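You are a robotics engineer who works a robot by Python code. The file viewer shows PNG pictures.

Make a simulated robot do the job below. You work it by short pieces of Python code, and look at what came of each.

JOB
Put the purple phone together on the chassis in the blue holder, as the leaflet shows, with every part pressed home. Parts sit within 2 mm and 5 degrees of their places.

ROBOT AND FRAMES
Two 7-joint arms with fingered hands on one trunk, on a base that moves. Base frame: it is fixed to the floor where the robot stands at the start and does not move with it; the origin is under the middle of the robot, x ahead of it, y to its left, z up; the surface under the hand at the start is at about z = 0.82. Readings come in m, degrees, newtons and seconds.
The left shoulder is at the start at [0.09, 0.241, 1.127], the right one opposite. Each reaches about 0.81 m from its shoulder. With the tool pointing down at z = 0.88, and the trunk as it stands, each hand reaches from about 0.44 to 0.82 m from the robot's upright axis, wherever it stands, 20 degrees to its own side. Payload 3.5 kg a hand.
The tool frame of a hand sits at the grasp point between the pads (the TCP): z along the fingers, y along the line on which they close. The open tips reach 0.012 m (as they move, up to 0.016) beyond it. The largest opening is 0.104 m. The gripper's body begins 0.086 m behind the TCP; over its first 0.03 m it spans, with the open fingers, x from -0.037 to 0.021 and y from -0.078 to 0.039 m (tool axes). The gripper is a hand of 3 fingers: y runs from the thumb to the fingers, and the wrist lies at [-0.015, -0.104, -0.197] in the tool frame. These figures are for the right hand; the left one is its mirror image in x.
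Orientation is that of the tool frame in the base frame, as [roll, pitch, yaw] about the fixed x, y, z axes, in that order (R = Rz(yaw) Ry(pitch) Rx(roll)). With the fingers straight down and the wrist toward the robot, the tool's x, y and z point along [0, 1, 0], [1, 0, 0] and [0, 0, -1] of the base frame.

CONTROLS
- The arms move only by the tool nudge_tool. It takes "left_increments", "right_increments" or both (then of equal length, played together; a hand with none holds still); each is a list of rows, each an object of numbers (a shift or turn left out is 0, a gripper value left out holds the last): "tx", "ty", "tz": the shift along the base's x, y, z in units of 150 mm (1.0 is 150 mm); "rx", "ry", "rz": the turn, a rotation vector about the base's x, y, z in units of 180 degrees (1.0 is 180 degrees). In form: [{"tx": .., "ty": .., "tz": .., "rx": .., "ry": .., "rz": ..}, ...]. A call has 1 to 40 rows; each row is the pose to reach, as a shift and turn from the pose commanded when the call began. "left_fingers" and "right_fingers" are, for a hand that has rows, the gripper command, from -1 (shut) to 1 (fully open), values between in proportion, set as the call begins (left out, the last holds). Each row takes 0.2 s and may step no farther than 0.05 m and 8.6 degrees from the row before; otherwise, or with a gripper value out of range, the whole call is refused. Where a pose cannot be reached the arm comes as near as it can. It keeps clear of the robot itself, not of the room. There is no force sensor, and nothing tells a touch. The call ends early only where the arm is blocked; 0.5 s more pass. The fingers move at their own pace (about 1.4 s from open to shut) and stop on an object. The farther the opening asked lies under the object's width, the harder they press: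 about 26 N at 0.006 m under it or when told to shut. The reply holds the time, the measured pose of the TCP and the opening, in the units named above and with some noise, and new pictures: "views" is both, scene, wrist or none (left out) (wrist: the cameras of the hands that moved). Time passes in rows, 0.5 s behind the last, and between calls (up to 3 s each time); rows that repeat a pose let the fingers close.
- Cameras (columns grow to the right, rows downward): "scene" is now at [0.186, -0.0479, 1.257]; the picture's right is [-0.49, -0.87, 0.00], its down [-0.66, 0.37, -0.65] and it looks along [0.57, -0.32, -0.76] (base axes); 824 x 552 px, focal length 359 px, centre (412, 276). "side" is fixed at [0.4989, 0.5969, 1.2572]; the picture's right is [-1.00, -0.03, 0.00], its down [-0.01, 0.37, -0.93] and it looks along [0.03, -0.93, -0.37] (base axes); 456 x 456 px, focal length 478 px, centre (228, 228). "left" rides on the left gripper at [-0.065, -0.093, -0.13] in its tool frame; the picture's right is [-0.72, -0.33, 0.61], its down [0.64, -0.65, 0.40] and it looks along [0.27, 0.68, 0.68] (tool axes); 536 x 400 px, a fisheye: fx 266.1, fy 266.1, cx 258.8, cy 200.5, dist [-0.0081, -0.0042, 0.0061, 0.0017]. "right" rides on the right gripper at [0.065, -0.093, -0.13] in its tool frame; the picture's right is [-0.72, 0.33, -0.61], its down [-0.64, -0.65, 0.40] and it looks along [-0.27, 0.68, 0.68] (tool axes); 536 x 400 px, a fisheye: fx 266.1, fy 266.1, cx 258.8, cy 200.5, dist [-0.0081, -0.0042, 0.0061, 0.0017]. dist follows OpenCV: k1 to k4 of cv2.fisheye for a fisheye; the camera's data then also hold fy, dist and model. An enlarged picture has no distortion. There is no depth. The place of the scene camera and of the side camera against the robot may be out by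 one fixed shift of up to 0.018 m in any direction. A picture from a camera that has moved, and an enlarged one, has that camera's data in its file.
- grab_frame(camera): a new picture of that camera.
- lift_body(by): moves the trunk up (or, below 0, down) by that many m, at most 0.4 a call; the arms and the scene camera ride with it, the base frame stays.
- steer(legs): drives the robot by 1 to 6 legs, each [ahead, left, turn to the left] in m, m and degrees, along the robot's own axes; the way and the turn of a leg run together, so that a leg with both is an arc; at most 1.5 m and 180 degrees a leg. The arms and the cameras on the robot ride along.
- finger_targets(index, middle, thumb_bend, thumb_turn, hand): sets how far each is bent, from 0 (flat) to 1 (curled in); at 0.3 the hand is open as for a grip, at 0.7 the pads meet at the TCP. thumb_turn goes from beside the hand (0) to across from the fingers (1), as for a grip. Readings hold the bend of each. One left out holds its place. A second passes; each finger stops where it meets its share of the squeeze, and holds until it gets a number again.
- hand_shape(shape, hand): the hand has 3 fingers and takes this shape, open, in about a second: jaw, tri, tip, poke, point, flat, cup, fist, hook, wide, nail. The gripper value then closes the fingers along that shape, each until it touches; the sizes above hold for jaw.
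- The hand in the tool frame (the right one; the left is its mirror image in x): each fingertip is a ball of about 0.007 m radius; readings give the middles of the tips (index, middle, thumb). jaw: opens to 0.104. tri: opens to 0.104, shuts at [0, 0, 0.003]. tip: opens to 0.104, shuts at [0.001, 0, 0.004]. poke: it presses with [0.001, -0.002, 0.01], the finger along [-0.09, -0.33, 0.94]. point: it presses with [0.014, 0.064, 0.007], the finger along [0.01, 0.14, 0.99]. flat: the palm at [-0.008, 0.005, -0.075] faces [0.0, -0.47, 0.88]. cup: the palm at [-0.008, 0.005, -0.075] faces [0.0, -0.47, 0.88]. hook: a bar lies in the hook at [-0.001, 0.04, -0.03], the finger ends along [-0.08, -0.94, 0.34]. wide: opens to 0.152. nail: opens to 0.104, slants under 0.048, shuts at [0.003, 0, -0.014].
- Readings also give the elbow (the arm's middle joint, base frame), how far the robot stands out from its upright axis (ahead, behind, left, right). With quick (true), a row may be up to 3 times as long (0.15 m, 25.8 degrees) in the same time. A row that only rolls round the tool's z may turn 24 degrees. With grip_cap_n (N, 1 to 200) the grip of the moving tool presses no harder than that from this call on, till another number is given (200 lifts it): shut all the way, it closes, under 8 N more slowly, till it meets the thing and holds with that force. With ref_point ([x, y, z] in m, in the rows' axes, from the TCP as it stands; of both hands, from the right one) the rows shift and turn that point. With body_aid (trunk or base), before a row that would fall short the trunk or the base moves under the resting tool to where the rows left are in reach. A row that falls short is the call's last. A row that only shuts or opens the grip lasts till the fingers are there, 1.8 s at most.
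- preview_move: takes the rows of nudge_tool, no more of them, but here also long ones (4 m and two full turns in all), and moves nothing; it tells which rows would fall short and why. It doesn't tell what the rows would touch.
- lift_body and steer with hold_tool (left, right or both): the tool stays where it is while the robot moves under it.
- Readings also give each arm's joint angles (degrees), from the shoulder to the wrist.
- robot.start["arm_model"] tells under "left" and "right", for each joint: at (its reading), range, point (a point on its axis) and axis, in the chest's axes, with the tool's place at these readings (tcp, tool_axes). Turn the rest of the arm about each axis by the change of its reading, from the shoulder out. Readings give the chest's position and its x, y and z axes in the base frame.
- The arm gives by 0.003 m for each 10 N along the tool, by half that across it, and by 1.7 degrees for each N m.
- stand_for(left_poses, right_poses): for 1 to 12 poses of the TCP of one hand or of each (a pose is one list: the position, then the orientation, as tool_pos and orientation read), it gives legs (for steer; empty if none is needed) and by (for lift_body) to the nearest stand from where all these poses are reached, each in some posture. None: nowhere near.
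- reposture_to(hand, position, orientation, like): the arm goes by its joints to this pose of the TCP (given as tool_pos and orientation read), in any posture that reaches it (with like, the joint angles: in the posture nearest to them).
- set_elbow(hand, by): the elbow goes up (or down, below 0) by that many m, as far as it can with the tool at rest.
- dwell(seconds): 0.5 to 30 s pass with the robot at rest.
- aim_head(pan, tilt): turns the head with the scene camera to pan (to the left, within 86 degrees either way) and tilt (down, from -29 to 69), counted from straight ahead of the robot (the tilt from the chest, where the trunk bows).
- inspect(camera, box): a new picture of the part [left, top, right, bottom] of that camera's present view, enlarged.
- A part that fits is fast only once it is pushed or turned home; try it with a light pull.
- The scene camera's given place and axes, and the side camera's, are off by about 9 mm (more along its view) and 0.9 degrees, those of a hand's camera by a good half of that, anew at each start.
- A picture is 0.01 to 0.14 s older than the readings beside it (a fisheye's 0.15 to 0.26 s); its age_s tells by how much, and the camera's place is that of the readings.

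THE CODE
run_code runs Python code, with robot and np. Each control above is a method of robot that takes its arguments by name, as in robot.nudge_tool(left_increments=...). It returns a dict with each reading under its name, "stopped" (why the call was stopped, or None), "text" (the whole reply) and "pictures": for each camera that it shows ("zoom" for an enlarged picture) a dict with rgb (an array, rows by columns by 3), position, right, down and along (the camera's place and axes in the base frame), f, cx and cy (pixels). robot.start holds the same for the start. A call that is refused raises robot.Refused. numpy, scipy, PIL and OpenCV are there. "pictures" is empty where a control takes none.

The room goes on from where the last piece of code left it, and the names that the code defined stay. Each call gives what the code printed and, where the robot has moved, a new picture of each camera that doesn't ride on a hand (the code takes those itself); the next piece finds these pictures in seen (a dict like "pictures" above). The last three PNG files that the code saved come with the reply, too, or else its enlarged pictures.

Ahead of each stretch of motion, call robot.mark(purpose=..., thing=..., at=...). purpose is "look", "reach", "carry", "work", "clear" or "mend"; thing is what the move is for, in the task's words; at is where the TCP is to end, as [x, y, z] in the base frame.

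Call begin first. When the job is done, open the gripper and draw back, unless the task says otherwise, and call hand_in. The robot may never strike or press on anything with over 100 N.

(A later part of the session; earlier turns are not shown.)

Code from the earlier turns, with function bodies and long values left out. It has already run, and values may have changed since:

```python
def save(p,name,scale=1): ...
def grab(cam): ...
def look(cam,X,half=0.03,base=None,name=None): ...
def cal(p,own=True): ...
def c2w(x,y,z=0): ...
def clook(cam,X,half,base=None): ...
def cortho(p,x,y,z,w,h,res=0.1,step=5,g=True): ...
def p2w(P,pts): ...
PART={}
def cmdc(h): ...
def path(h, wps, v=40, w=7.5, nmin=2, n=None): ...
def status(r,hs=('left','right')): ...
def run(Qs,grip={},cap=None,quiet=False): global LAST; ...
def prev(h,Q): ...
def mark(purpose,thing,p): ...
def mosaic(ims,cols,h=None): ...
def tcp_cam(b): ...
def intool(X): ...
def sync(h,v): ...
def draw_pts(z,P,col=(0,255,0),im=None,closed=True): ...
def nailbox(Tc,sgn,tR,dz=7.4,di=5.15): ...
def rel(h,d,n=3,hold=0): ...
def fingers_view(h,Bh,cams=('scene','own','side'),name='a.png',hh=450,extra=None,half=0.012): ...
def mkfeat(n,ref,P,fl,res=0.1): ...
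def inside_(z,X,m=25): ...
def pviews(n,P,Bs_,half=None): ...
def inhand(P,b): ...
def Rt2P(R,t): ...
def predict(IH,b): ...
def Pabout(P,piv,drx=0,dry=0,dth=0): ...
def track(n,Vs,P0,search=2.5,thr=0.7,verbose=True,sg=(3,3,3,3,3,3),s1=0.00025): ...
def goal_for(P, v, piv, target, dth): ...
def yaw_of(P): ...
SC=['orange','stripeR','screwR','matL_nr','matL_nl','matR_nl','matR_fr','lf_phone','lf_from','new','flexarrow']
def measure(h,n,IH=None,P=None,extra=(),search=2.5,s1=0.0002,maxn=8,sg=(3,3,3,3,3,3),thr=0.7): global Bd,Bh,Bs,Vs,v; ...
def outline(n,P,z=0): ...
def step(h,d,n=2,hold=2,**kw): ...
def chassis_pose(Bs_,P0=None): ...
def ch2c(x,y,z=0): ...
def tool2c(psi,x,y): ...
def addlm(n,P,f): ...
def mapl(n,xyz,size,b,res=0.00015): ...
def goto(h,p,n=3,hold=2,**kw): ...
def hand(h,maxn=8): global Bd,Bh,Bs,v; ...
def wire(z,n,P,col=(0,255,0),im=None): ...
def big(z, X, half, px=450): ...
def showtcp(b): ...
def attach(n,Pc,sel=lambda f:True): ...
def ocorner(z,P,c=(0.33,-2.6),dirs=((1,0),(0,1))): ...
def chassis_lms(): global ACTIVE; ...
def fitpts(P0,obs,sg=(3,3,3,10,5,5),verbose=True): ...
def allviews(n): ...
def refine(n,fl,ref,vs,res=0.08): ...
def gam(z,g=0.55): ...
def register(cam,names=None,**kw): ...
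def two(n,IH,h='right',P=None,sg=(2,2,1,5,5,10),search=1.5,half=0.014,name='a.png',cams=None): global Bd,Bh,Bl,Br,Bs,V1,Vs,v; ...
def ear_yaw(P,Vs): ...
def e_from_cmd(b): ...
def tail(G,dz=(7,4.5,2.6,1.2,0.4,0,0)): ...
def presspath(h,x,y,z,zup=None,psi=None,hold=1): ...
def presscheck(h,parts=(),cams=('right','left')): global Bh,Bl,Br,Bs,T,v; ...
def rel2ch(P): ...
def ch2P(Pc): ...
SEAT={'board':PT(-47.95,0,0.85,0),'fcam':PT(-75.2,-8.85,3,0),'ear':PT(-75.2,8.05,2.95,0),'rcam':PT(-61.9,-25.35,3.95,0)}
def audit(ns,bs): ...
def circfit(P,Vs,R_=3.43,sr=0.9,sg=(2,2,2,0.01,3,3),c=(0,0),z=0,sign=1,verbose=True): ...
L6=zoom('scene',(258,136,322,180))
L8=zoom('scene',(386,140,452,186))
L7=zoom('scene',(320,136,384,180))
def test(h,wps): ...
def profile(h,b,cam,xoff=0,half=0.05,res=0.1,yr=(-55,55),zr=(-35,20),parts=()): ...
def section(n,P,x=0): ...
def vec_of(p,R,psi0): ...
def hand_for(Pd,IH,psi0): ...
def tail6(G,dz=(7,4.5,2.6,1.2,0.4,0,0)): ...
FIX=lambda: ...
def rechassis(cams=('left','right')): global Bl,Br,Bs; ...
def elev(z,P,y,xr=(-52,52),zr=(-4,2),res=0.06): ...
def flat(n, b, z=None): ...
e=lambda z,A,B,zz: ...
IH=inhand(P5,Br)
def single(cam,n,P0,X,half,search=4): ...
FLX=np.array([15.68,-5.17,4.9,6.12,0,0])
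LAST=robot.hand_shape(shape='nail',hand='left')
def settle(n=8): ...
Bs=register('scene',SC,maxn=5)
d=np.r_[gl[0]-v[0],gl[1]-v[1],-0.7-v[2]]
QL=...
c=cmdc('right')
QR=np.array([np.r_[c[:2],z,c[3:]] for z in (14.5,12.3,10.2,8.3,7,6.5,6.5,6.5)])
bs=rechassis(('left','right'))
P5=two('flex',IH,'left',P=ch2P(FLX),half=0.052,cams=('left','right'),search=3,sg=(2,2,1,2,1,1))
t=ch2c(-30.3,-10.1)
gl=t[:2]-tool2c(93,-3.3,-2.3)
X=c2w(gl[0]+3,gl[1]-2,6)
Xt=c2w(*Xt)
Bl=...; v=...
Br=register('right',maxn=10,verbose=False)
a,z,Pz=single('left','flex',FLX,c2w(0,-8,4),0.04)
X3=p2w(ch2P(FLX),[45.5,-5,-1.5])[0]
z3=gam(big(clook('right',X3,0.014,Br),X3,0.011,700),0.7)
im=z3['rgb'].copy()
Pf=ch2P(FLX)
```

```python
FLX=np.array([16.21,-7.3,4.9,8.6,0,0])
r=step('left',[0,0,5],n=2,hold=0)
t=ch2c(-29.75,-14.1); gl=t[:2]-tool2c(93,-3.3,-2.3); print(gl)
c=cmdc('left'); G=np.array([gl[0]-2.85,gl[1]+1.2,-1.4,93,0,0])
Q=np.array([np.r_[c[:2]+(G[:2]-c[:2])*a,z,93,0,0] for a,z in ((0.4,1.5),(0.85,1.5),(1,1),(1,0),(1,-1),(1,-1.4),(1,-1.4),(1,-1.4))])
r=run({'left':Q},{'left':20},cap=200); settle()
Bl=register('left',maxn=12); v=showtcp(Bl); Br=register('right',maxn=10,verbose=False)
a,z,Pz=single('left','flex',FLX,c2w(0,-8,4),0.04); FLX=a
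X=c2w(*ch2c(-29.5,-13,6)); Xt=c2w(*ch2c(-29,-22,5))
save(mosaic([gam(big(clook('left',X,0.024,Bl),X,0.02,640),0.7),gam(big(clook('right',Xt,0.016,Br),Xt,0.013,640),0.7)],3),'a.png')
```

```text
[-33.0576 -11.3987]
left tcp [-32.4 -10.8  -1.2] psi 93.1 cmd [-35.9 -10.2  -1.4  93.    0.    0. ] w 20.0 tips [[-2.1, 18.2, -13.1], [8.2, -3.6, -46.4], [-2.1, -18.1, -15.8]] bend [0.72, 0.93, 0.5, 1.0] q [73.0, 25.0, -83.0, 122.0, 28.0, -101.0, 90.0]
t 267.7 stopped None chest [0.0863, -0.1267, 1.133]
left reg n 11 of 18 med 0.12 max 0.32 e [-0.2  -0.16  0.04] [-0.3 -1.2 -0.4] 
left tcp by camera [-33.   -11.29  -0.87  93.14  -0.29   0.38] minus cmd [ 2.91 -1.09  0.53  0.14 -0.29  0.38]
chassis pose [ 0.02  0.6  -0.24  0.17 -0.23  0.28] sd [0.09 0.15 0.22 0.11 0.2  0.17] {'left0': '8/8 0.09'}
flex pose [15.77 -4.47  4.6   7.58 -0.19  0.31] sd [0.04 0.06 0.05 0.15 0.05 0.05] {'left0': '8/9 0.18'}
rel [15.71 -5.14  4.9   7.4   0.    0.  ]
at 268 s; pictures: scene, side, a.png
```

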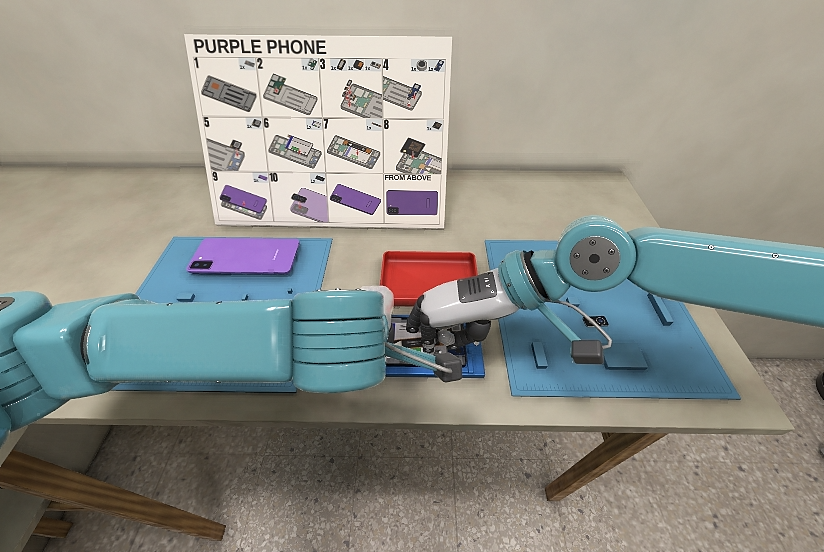

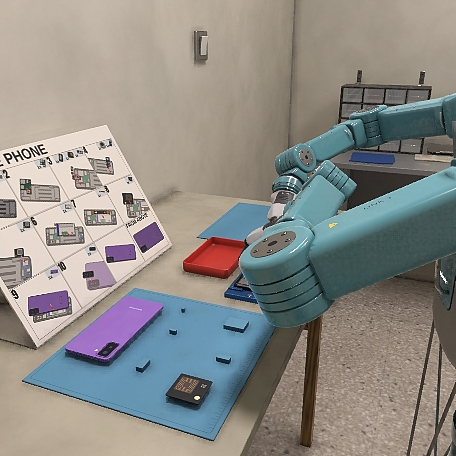

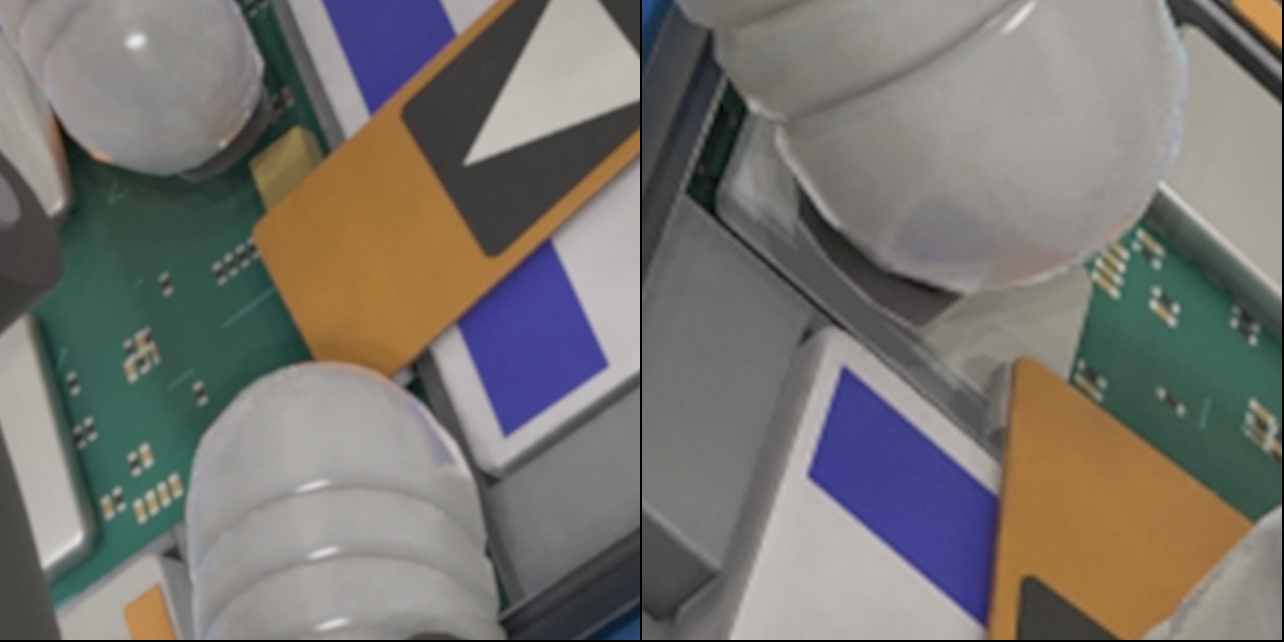

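```python
X=c2w(0,-5,4)
ims=[]
for cam in ['scene','side','left','right']:
    try:
        z=look(cam,X,0.07,cal(grab(cam)))
        ims.append(gam(big(cal(z),X,0.07,800),0.7))
    except Exception as e: print(cam,e)
save(mosaic(ims,2),'a.png')
print(FLX, SEAT.keys(), PART['flex'].keys() if 'flex' in PART else PART.keys())
```

```text
[15.707  -5.1358  4.8982  7.4012  0.0041  0.0046] dict_keys(['board', 'fcam', 'ear', 'rcam', 'vib', 'sub', 'spk', 'batt', 'flex']) dict_keys(['P', 'w', 'l', 't', 'F'])
at 268 s; pictures: a.png
```

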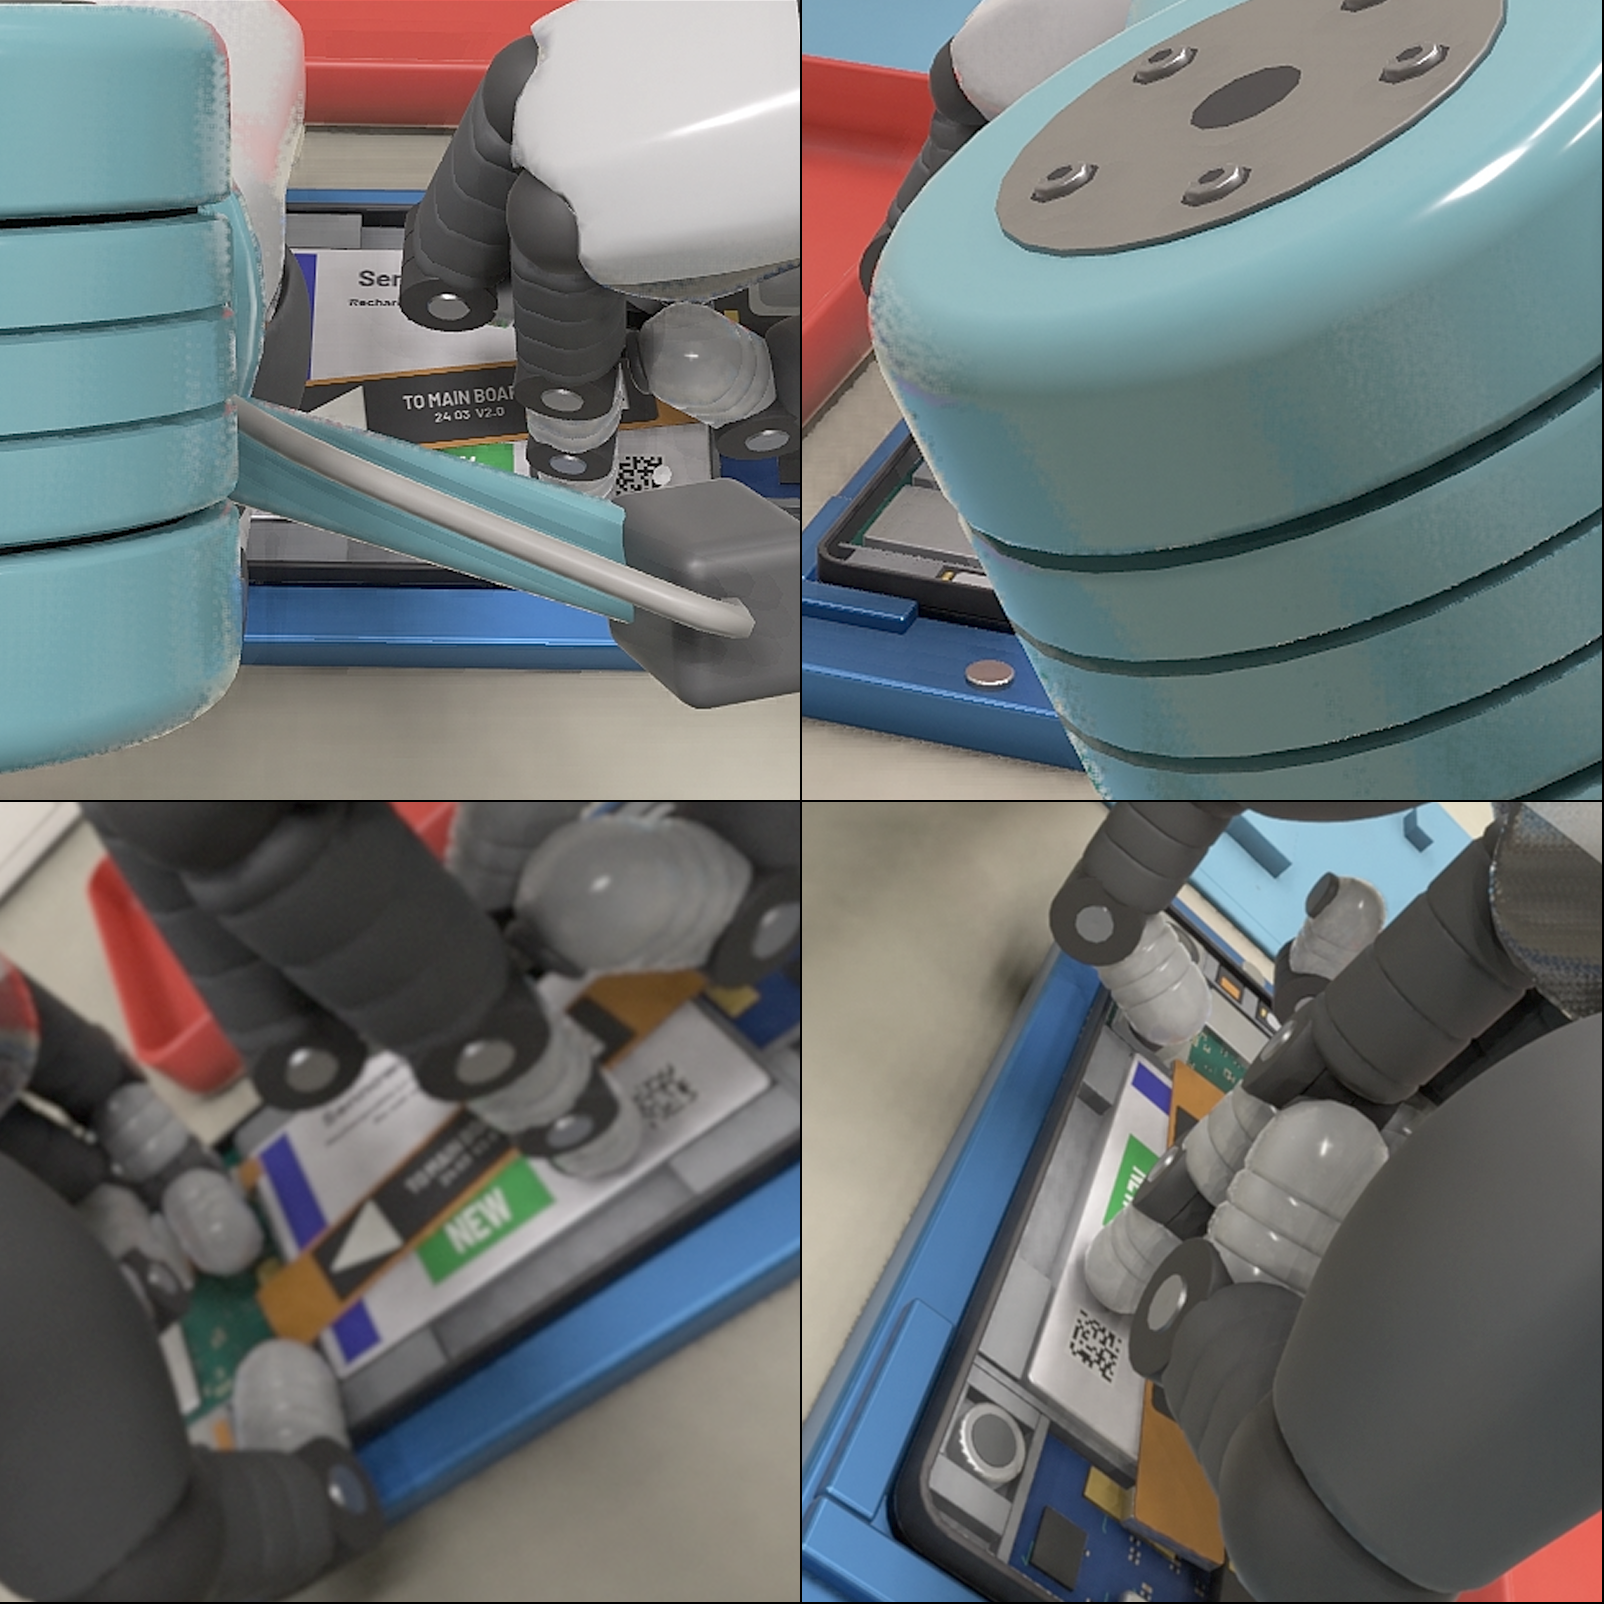

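```python
save(mosaic([L7,L8,L6],3,h=700),'a.png')
ims=[]
for nm in ['zS','zz','zs_','Vsc']:
    p=globals()[nm]; print(nm,p.get('cam'),p['rgb'].shape)
    try: ims.append(cortho(cal(p),-40,0,3,70,76,0.1))
    except Exception as e: print(e)
vb=allviews('board')
print(len(vb),[v_['cam'] for v_ in vb])
save(mosaic(ims,2),'b.png')
```

```text
zS scene (552, 824, 3)
zz scene (552, 824, 3)
zs_ scene (552, 824, 3)
Vsc scene (552, 824, 3)
5 ['scene', 'left', 'right', 'scene', 'left']
at 268 s; pictures: a.png, b.png
```

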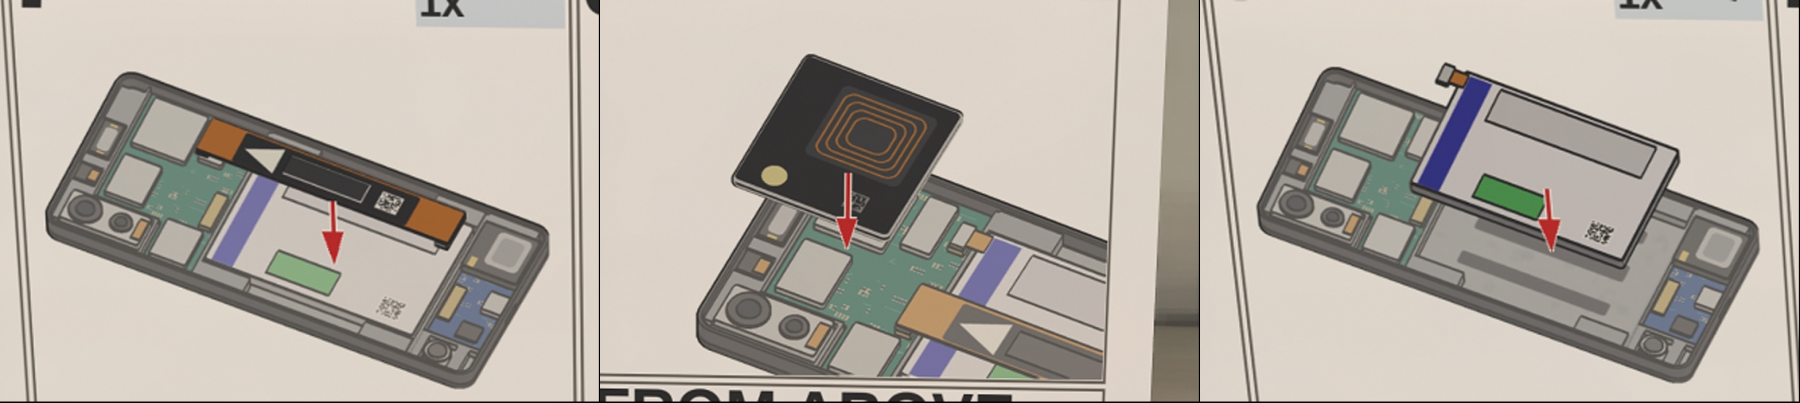

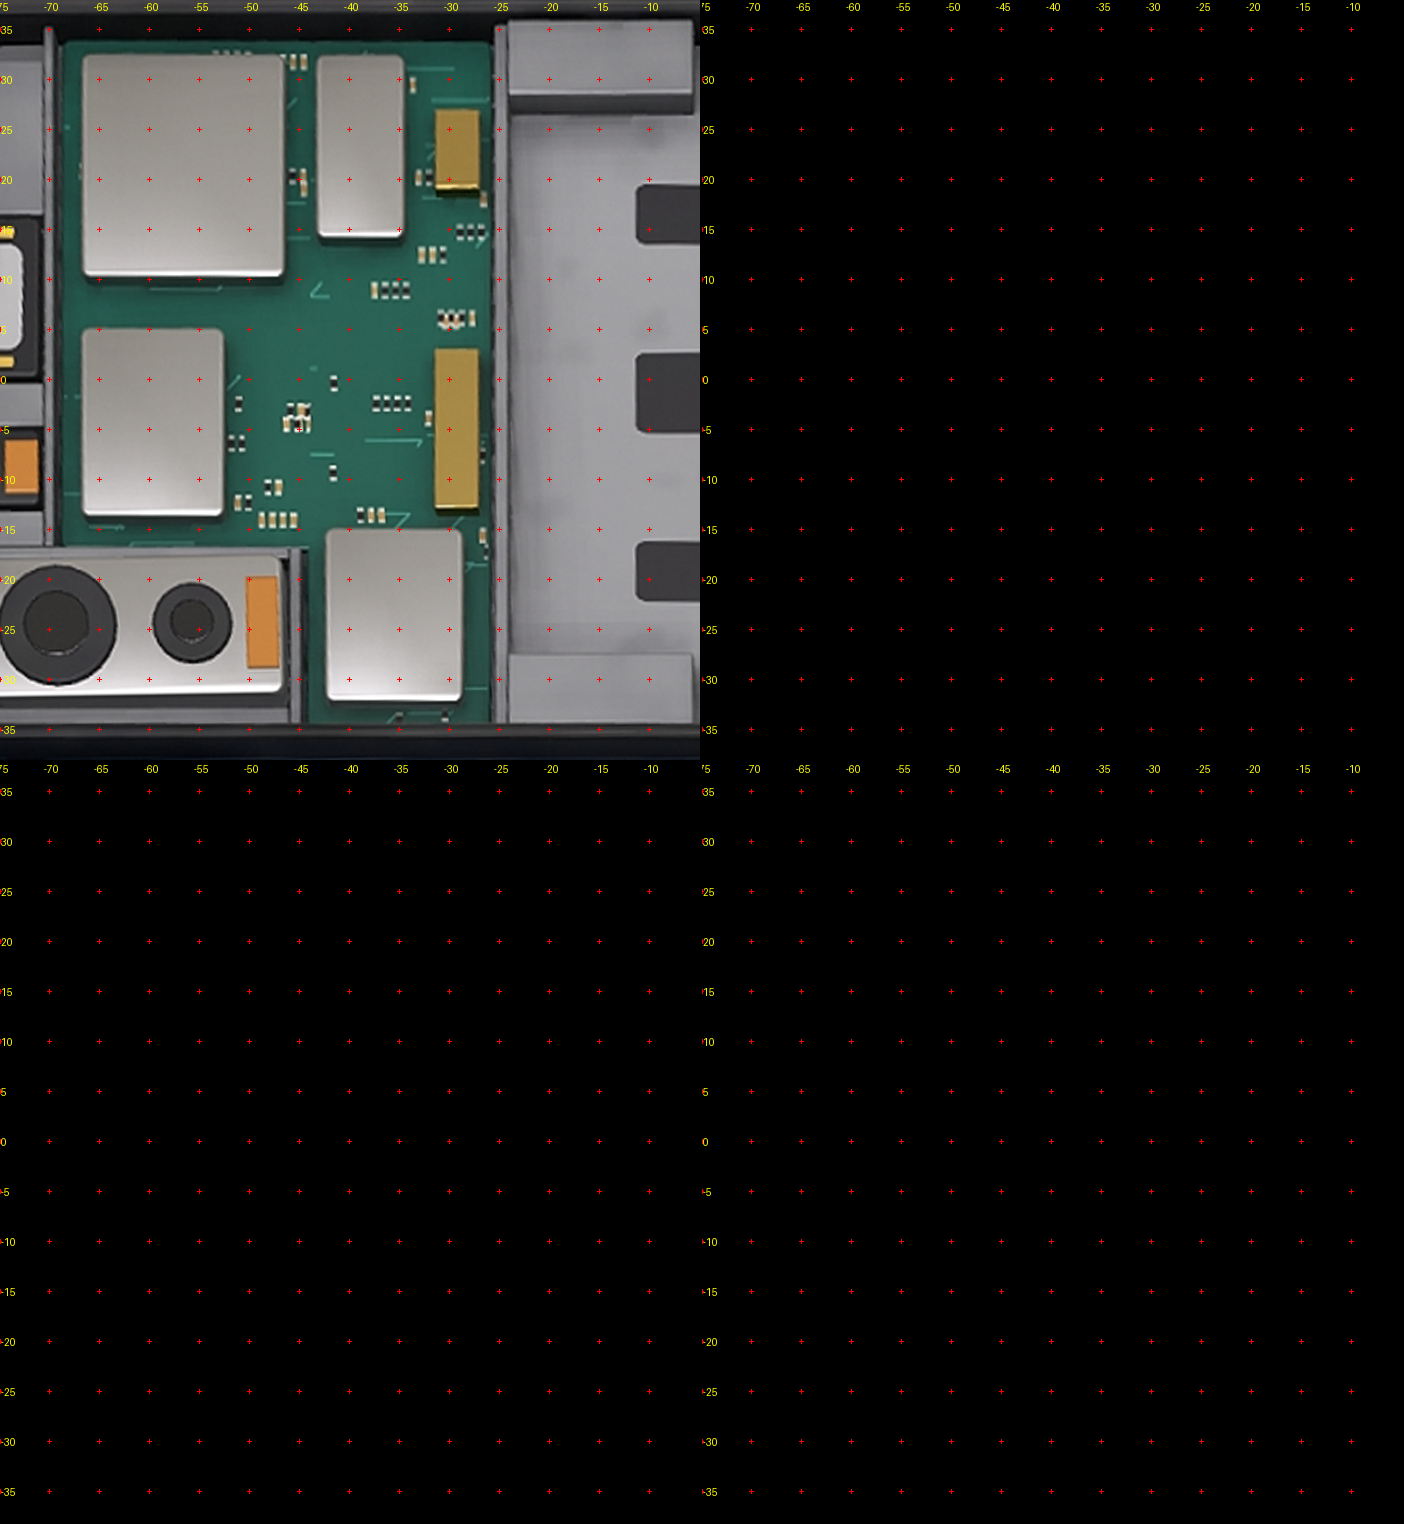

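```python
print([(f['p'].round(1).tolist(),round(f['size']*1000,1)) for f in PART['flex']['F']])
print([(f.get('of'),f['p'].round(1).tolist()) for f in PART['chassis']['F']])
def flexnow(P0,full=False,search=3.5):
    global Bl,Br,Bs,v,VF
    Bl=register('left',FIX(),maxn=12,verbose=False); Br=register('right',FIX(),maxn=12,verbose=False); Bs=register('scene',SC,maxn=5,verbose=False)
    print('ok',Bl['ok'],Br['ok'],Bs['ok']); v=showtcp(Bl)
    X=c2w(5,-8,4); keep=PART['chassis']['P'].copy(); out=[]; VF=[]; ims=[]
    for b in (Bs,Bl):
        z=clook(b['cam'],X,0.045,b); VF.append(z)
        Pc_,ob=track('chassis',[z],keep,search=3,sg=(3,3,0.05,0.3,0.05,0.05),thr=0.75); PART['chassis']['P']=Pc_
        P,ob=track('flex',[z],ch2P(P0),search=search,sg=(4,4,0.05,4,0.05,0.05)); a=rel2ch(P); out.append(a); print(b['cam'],'rel',a.round(2))
        zz_=gam(big(z,X,0.045,800),0.7); ims.append(wire(zz_,'flex',P))
        PART['chassis']['P']=keep
    save(mosaic(ims,2),'a.png'); return out
o=flexnow(FLX)
```

```text
[([-31.0, 0.2, 0.0], 7.0), ([-21.0, 3.8, 0.0], 5.5), ([-21.0, -3.3, 0.0], 5.5), ([-8.0, 0.5, 0.0], 8.0), ([0.0, 0.3, 0.0], 8.0), ([7.0, 0.5, 0.0], 8.0), ([22.3, 0.3, 0.0], 10.0), ([-33.5, 4.8, 0.0], 4.6), ([-33.5, -4.4, 0.0], 4.6), ([30.0, 4.8, 0.0], 4.6), ([30.0, -4.4, 0.0], 4.6)]
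[('board', [-45.8, -3.0, 1.0]), ('board', [-36.6, -1.5, 1.0]), ('board', [-48.1, -12.9, 1.0]), ('board', [-36.5, 10.0, 1.0]), ('board', [-30.5, 7.0, 1.0]), ('board', [-32.5, 13.5, 1.0]), ('board', [-28.7, 15.7, 1.0]), ('board', [-43.8, 10.0, 1.0]), ('board', [-30.4, 32.5, 1.0]), ('board', [-36.1, -5.0, 1.0]), ('ear', [-75.4, 14.0, 3.0]), ('ear', [-75.5, 2.0, 3.0]), ('sub', [66.0, -2.8, 1.0]), ('sub', [69.7, 0.2, 1.0]), ('sub', [76.4, -7.5, 1.0]), ('sub', [68.9, -16.7, 1.6]), ('sub', [74.9, -16.7, 1.6]), ('sub', [68.9, -11.5, 1.6]), ('sub', [74.9, -11.5, 1.6]), ('batt', [-0.9, -22.1, 4.2]), ('batt', [20.8, -22.1, 4.2]), ('batt', [10.1, -17.8, 4.2]), ('batt', [43.4, -18.4, 4.2]), ('batt', [-2.4, 21.2, 4.2]), ('batt', [13.6, 21.2, 4.2]), ('batt', [23.6, 21.2, 4.2]), ('batt', [40.6, 21.2, 4.2]), ('batt', [-14.9, 24.2, 4.2]), ('batt', [-14.9, -23.8, 4.2]), ('spk', [65.5, 28.0, 5.0]), ('spk', [75.7, 28.0, 5.0]), ('spk', [65.5, 14.9, 5.0]), ('spk', [75.7, 14.9, 5.0]), ('spk', [60.9, 13.9, 5.0])]
right reg n 3 of 11 med 0.21 max 0.32 e [-0.61 -0.09 -0.05] [ 1.3 -2.3  2.3] WEAK
ok True True True
left tcp by camera [-33.63 -11.35  -0.8   93.03  -0.14   0.18] minus cmd [ 2.27 -1.15  0.6   0.03 -0.14  0.18]
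chassis pose [-0.75  0.74 -0.06 -0.02  0.01  0.08] sd [0.04 0.07 0.05 0.06 0.05 0.05] {'scene0': '7/7 0.05'}
flex pose [14.91 -4.43  4.82  7.34  0.02  0.08] sd [0.04 0.06 0.05 0.14 0.05 0.05] {'scene0': '4/4 0.01'}
scene rel [15.66 -5.16  4.9   7.37  0.    0.  ]
chassis pose [-0.65  0.48 -0.09  0.02 -0.    0.11] sd [0.03 0.05 0.04 0.05 0.05 0.05] {'left0': '10/11 0.12'}
flex pose [15.11 -4.59  4.78  7.56  0.02  0.11] sd [0.04 0.07 0.05 0.16 0.05 0.05] {'left0': '8/9 0.22'}
left rel [15.74 -5.08  4.89  7.54  0.    0.01]
at 268 s; pictures: a.png
```

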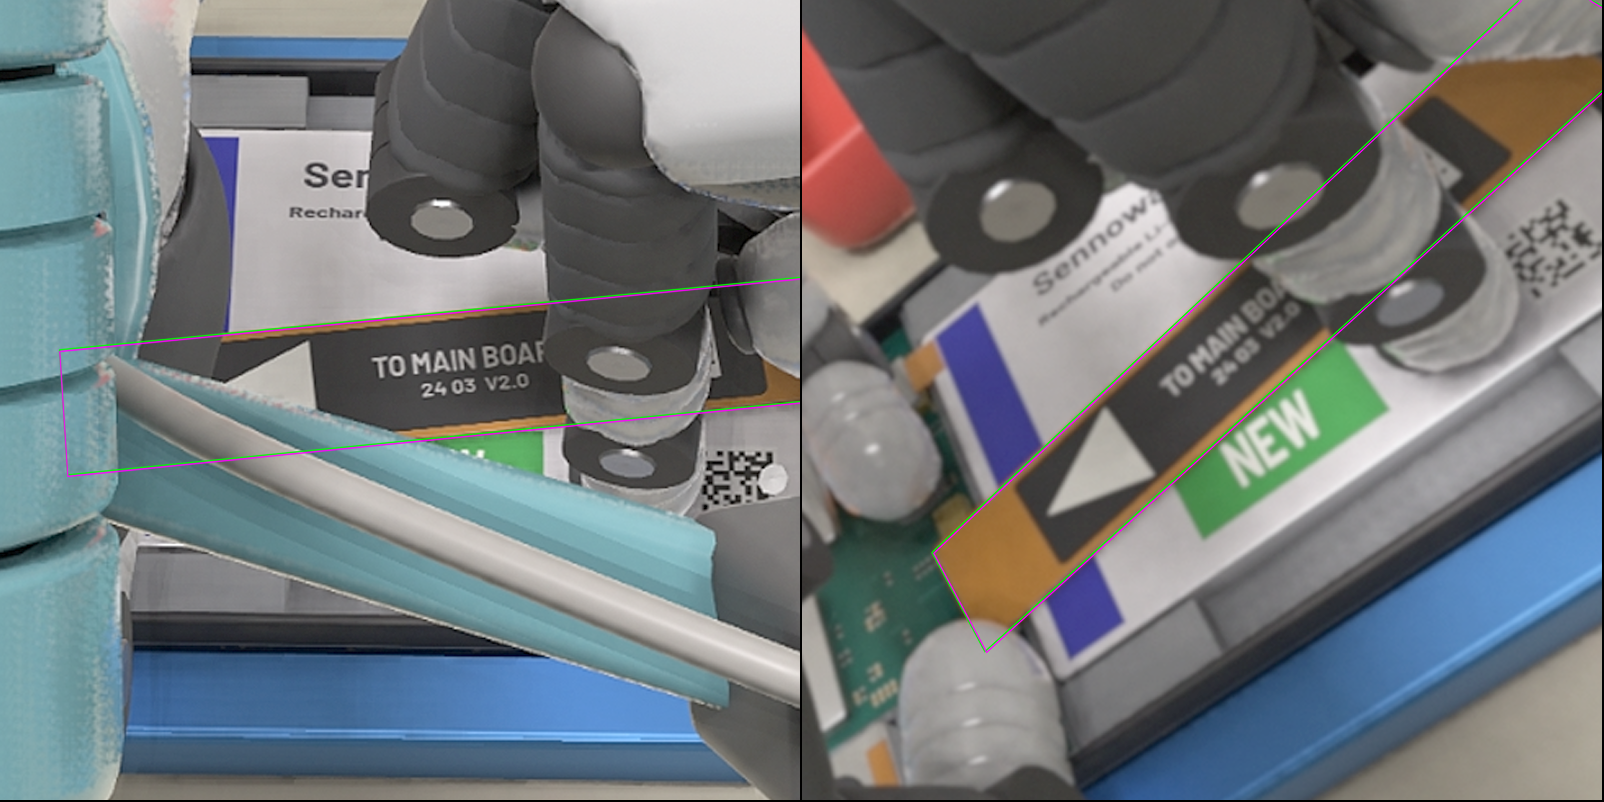

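```python
c=cmdc('left'); print(c)
mark('mend','flex cable',[-33,-2,-3])
Q=np.array([c+[0,0.4,-1.2,0,0,0],c+[0,0.9,-2.6,0,0,0],c+[0,1.5,-3.7,0,0,0],c+[0,2.6,-4.1,0,0,0],c+[0,4.2,-4.1,0,0,0],c+[0,6,-4.1,0,0,0],c+[0,7.8,-4.1,0,0,0],c+[0,9,-4.1,0,0,0],c+[0,9,-4.1,0,0,0]])
run({'left':Q},{'left':16.5},cap=200); settle()
o=flexnow(np.array([15.7,-4.5,4.9,4,0,0]),search=4.5)
```

```text
[-35.9076 -10.1987  -1.4     93.       0.       0.    ]
left tcp [-32.3  -1.4  -3.2] psi 93.0 cmd [-35.9  -1.2  -5.5  93.    0.    0. ] w 17.9 tips [[-2.4, 16.3, -13.7], [8.2, -3.6, -46.4], [-2.1, -18.1, -15.8]] bend [0.73, 0.93, 0.5, 1.0] q [74.0, 25.0, -84.0, 121.0, 29.0, -99.0, 90.0]
t 270.0 stopped None chest [0.0861, -0.1265, 1.1316]
right NOT registered ['screwR']
ok True True True
left tcp by camera [-32.95  -2.88  -2.44  92.89  -0.18   0.12] minus cmd [ 2.95 -1.68  3.06 -0.11 -0.18  0.12]
chassis pose [-0.8   0.78 -0.06  0.01  0.01  0.08] sd [0.04 0.06 0.05 0.07 0.05 0.05] {'scene0': '5/6 0.10'}
flex pose [14.58 -2.36  4.82  4.72  0.02  0.08] sd [0.14 1.87 0.05 3.54 0.05 0.05] {'scene0': '1/1 0.00'}
scene rel [15.37 -3.14  4.9   4.71 -0.    0.  ]
chassis pose [-0.65  0.42 -0.06  0.02 -0.    0.1 ] sd [0.04 0.05 0.04 0.05 0.05 0.05] {'left0': '9/10 0.15'}
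flex pose [15.1  -4.56  4.81  7.74  0.    0.1 ] sd [0.05 0.06 0.05 0.15 0.05 0.05] {'left0': '6/8 0.19'}
left rel [15.75 -4.98  4.89  7.72 -0.01 -0.  ]
at 270 s; pictures: scene, side, a.png
```

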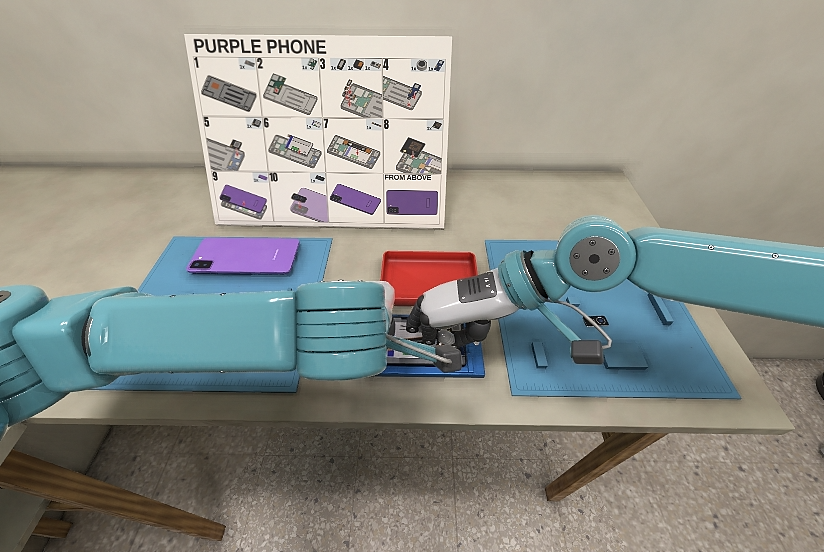

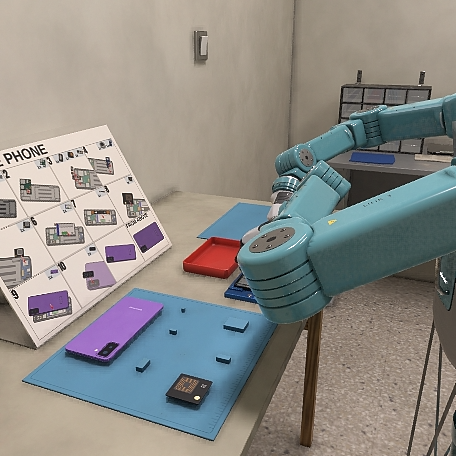

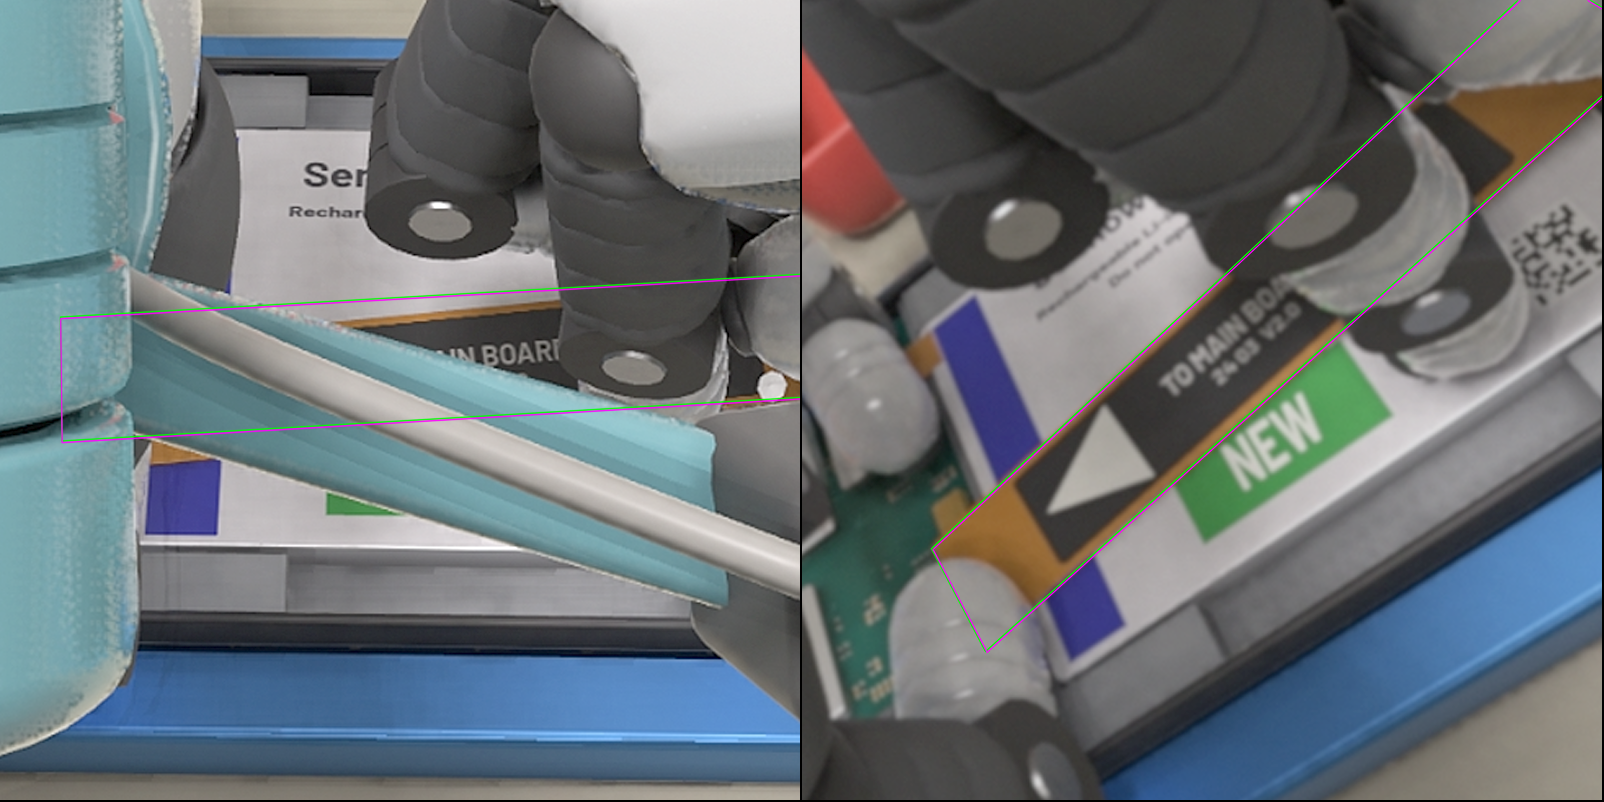

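```python
cl=cmdc('left'); cr=cmdc('right'); print(cl,cr)
G=np.array([62.5,6.5,10.8,180,0,15])
mark('mend','flex cable',G)
Qr=np.r_[path('right',[cr+[0,0,9,0,0,0],[46,-6,20,180,0,15],G+[0,0,7.5,0,0,0]],v=9,n=8),tail6(G,(5,3,1.6,0.6,0,0))]
Ql=path('left',[cl+[0,0,6,0,0,0],cl+[-2,-5,14,0,0,0]],n=6)
prev('right',Qr)
run({'left':Ql,'right':Qr}); settle()
o=flexnow(np.array([15.7,-5.1,4.9,7.5,0,0]),search=3)
v=showtcp(Br)
```

```text
[-35.9076  -1.1987  -5.5     93.       0.       0.    ] [ 33.5 -17.5   6.5 180.    0.   15. ]
every row is in reach
right fingertips at the last pose, as now bent (base frame): [[0.445, -0.3, 0.841], [0.45, -0.318, 0.888], [0.437, -0.312, 0.882]]
left tcp [-34.8  -7.1   7.5] psi 93.1 cmd [-37.9  -6.2   8.5  93.    0.    0. ] w 16.4 tips [[-2.4, 16.3, -13.7], [8.2, -3.6, -46.4], [-2.9, -16.5, -15.1]] bend [0.73, 0.93, 0.5, 1.0] q [75.0, 25.0, -83.0, 123.0, 30.0, -101.0, 90.0]
right tcp [63.4  5.8 13.3] psi 180.2 cmd [ 62.5   6.5  10.8 180.    0.   15. ] w 0.0 tips [[2.4, -1.7, 3.3], [-8.8, -2.8, -46.7], [5.8, -2.7, -40.4]] bend [0.71, 0.93, 1.0, 1.0] q [83.0, 42.0, -88.0, 101.0, 111.0, -41.0, -48.0]
t 273.4 stopped None chest [0.0862, -0.1259, 1.1318]
right NOT registered ['matR_nl', 'matS9']
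ok True True True
left tcp by camera [-35.4   -6.99   8.06  93.03  -0.17   0.15] minus cmd [ 2.51 -0.79 -0.44  0.03 -0.17  0.15]
chassis pose [-0.51  0.51 -0.07  0.06  0.01  0.09] sd [0.03 0.05 0.05 0.05 0.05 0.05] {'scene0': '12/12 0.08'}
flex pose [15.09 -4.45  4.8   6.92  0.02  0.08] sd [0.1  0.35 0.05 0.77 0.05 0.05] {'scene0': '2/2 0.01'}
scene rel [15.58 -4.98  4.9   6.86  0.   -0.  ]
chassis pose [-0.57  0.57 -0.08  0.   -0.    0.09] sd [0.02 0.04 0.04 0.04 0.05 0.05] {'left0': '17/18 0.09'}
flex pose [15.13 -4.55  4.79  7.28  0.01  0.09] sd [0.03 0.05 0.05 0.14 0.05 0.05] {'left0': '9/11 0.22'}
left rel [15.69 -5.11  4.89  7.28 -0.    0.  ]
right tcp by camera [ 62.09   6.26  14.91 180.19  -0.23  14.95] minus cmd [-0.41 -0.24  4.11  0.19 -0.23 -0.05]
at 273 s; pictures: scene, side, a.png
```

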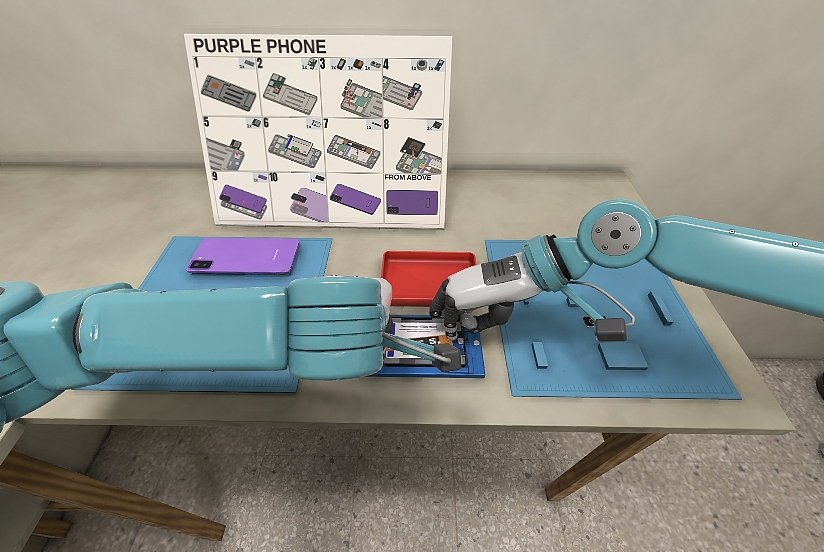

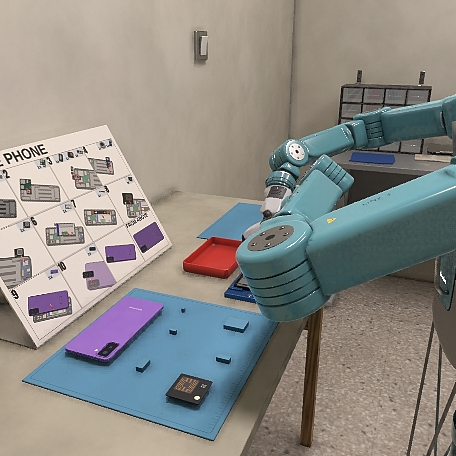

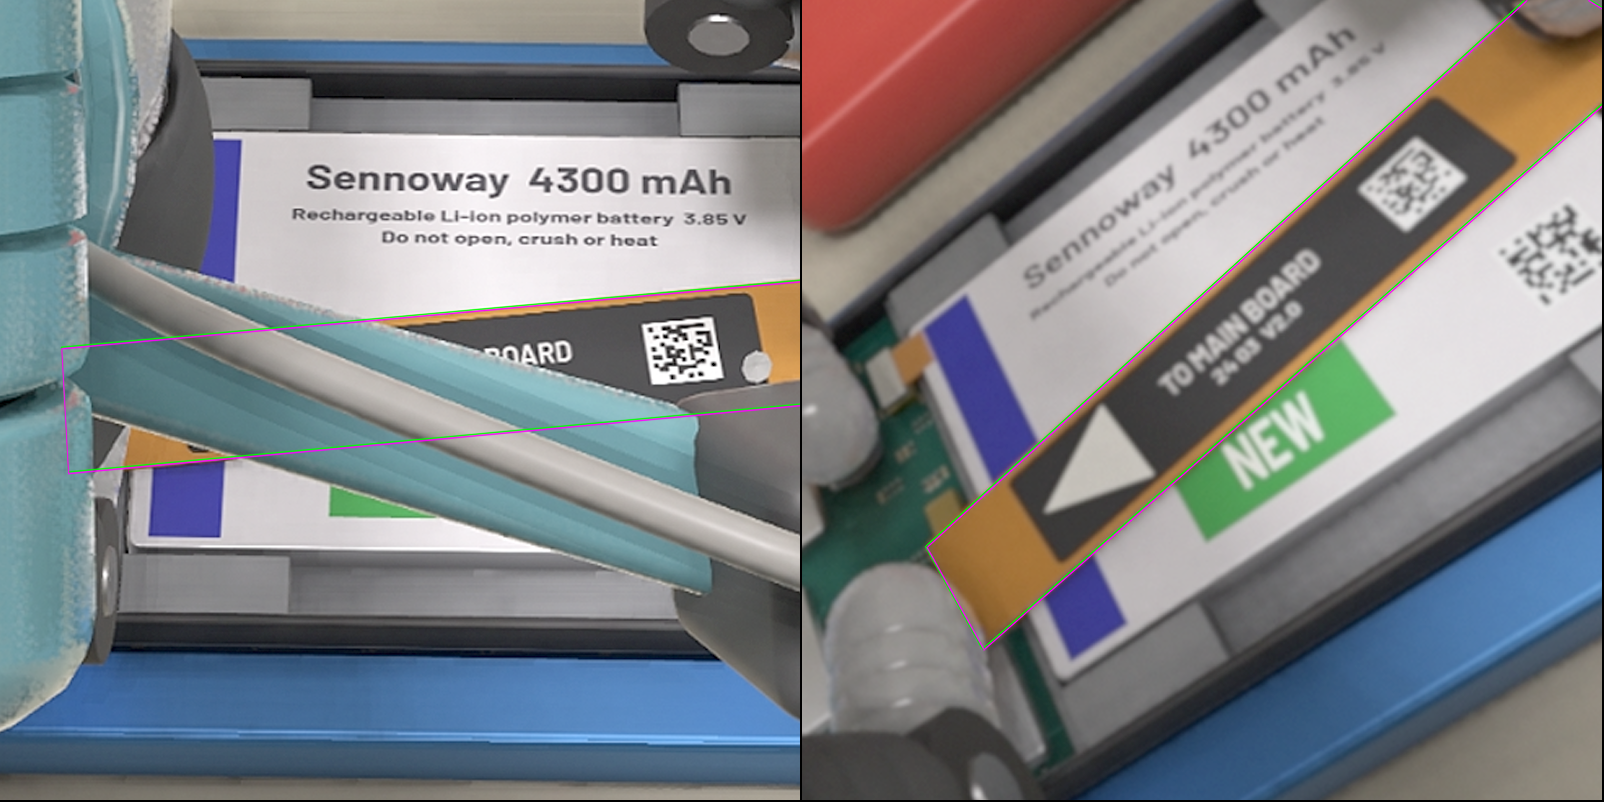

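```python
cr=cmdc('right'); mark('mend','flex cable',cr+[0,-6.5,0,0,0,0])
step('right',[0,-6.5,0],n=5,hold=1); settle(); status(LAST,['right'])
o=flexnow(np.array([15.7,-5.5,4.9,4,0,0]),search=4.5); v=showtcp(Br)
X=c2w(58,-3,5)
save(mosaic([gam(big(clook(b['cam'],X,0.022,b),X,0.022,600),0.7) for b in (Bs,Bl,Br)],3),'b.png')
```

```text
right tcp [63.6 -0.1 14. ] psi 180.2 cmd [ 62.5  -0.   10.8 180.    0.   15. ] w 0.0 tips [[2.3, 2.4, 3.0], [-8.8, -2.8, -46.7], [5.8, -2.7, -40.4]] bend [0.71, 0.93, 1.0, 1.0] q [84.0, 43.0, -89.0, 103.0, 111.0, -39.0, -48.0]
t 275.1 stopped None chest [0.0864, -0.126, 1.1317]
right NOT registered ['matR_nl', 'screwR']
ok True True True
left tcp by camera [-35.31  -6.82   7.99  93.03  -0.18   0.16] minus cmd [ 2.6  -0.62 -0.51  0.03 -0.18  0.16]
chassis pose [-0.32 -0.06 -0.07 -0.28  0.01  0.09] sd [0.03 0.05 0.05 0.05 0.05 0.05] {'scene0': '12/12 0.05'}
flex pose [15.2  -4.95  4.81  6.24  0.02  0.09] sd [0.09 0.35 0.05 0.77 0.05 0.05] {'scene0': '2/2 0.02'}
scene rel [15.54 -4.82  4.9   6.52 -0.    0.  ]
chassis pose [-0.41 -0.02 -0.07 -0.3   0.    0.09] sd [0.02 0.04 0.04 0.04 0.05 0.04] {'left0': '18/19 0.09'}
flex pose [15.26 -5.2   4.8   6.88  0.01  0.09] sd [0.03 0.05 0.05 0.14 0.05 0.05] {'left0': '8/11 0.22'}
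left rel [15.69 -5.1   4.89  7.18 -0.01  0.  ]
right tcp by camera [ 64.25   1.8   15.94 180.37   0.08  14.81] minus cmd [ 1.75  1.8   5.14  0.37  0.08 -0.19]
at 275 s; pictures: scene, side, a.png, b.png
```

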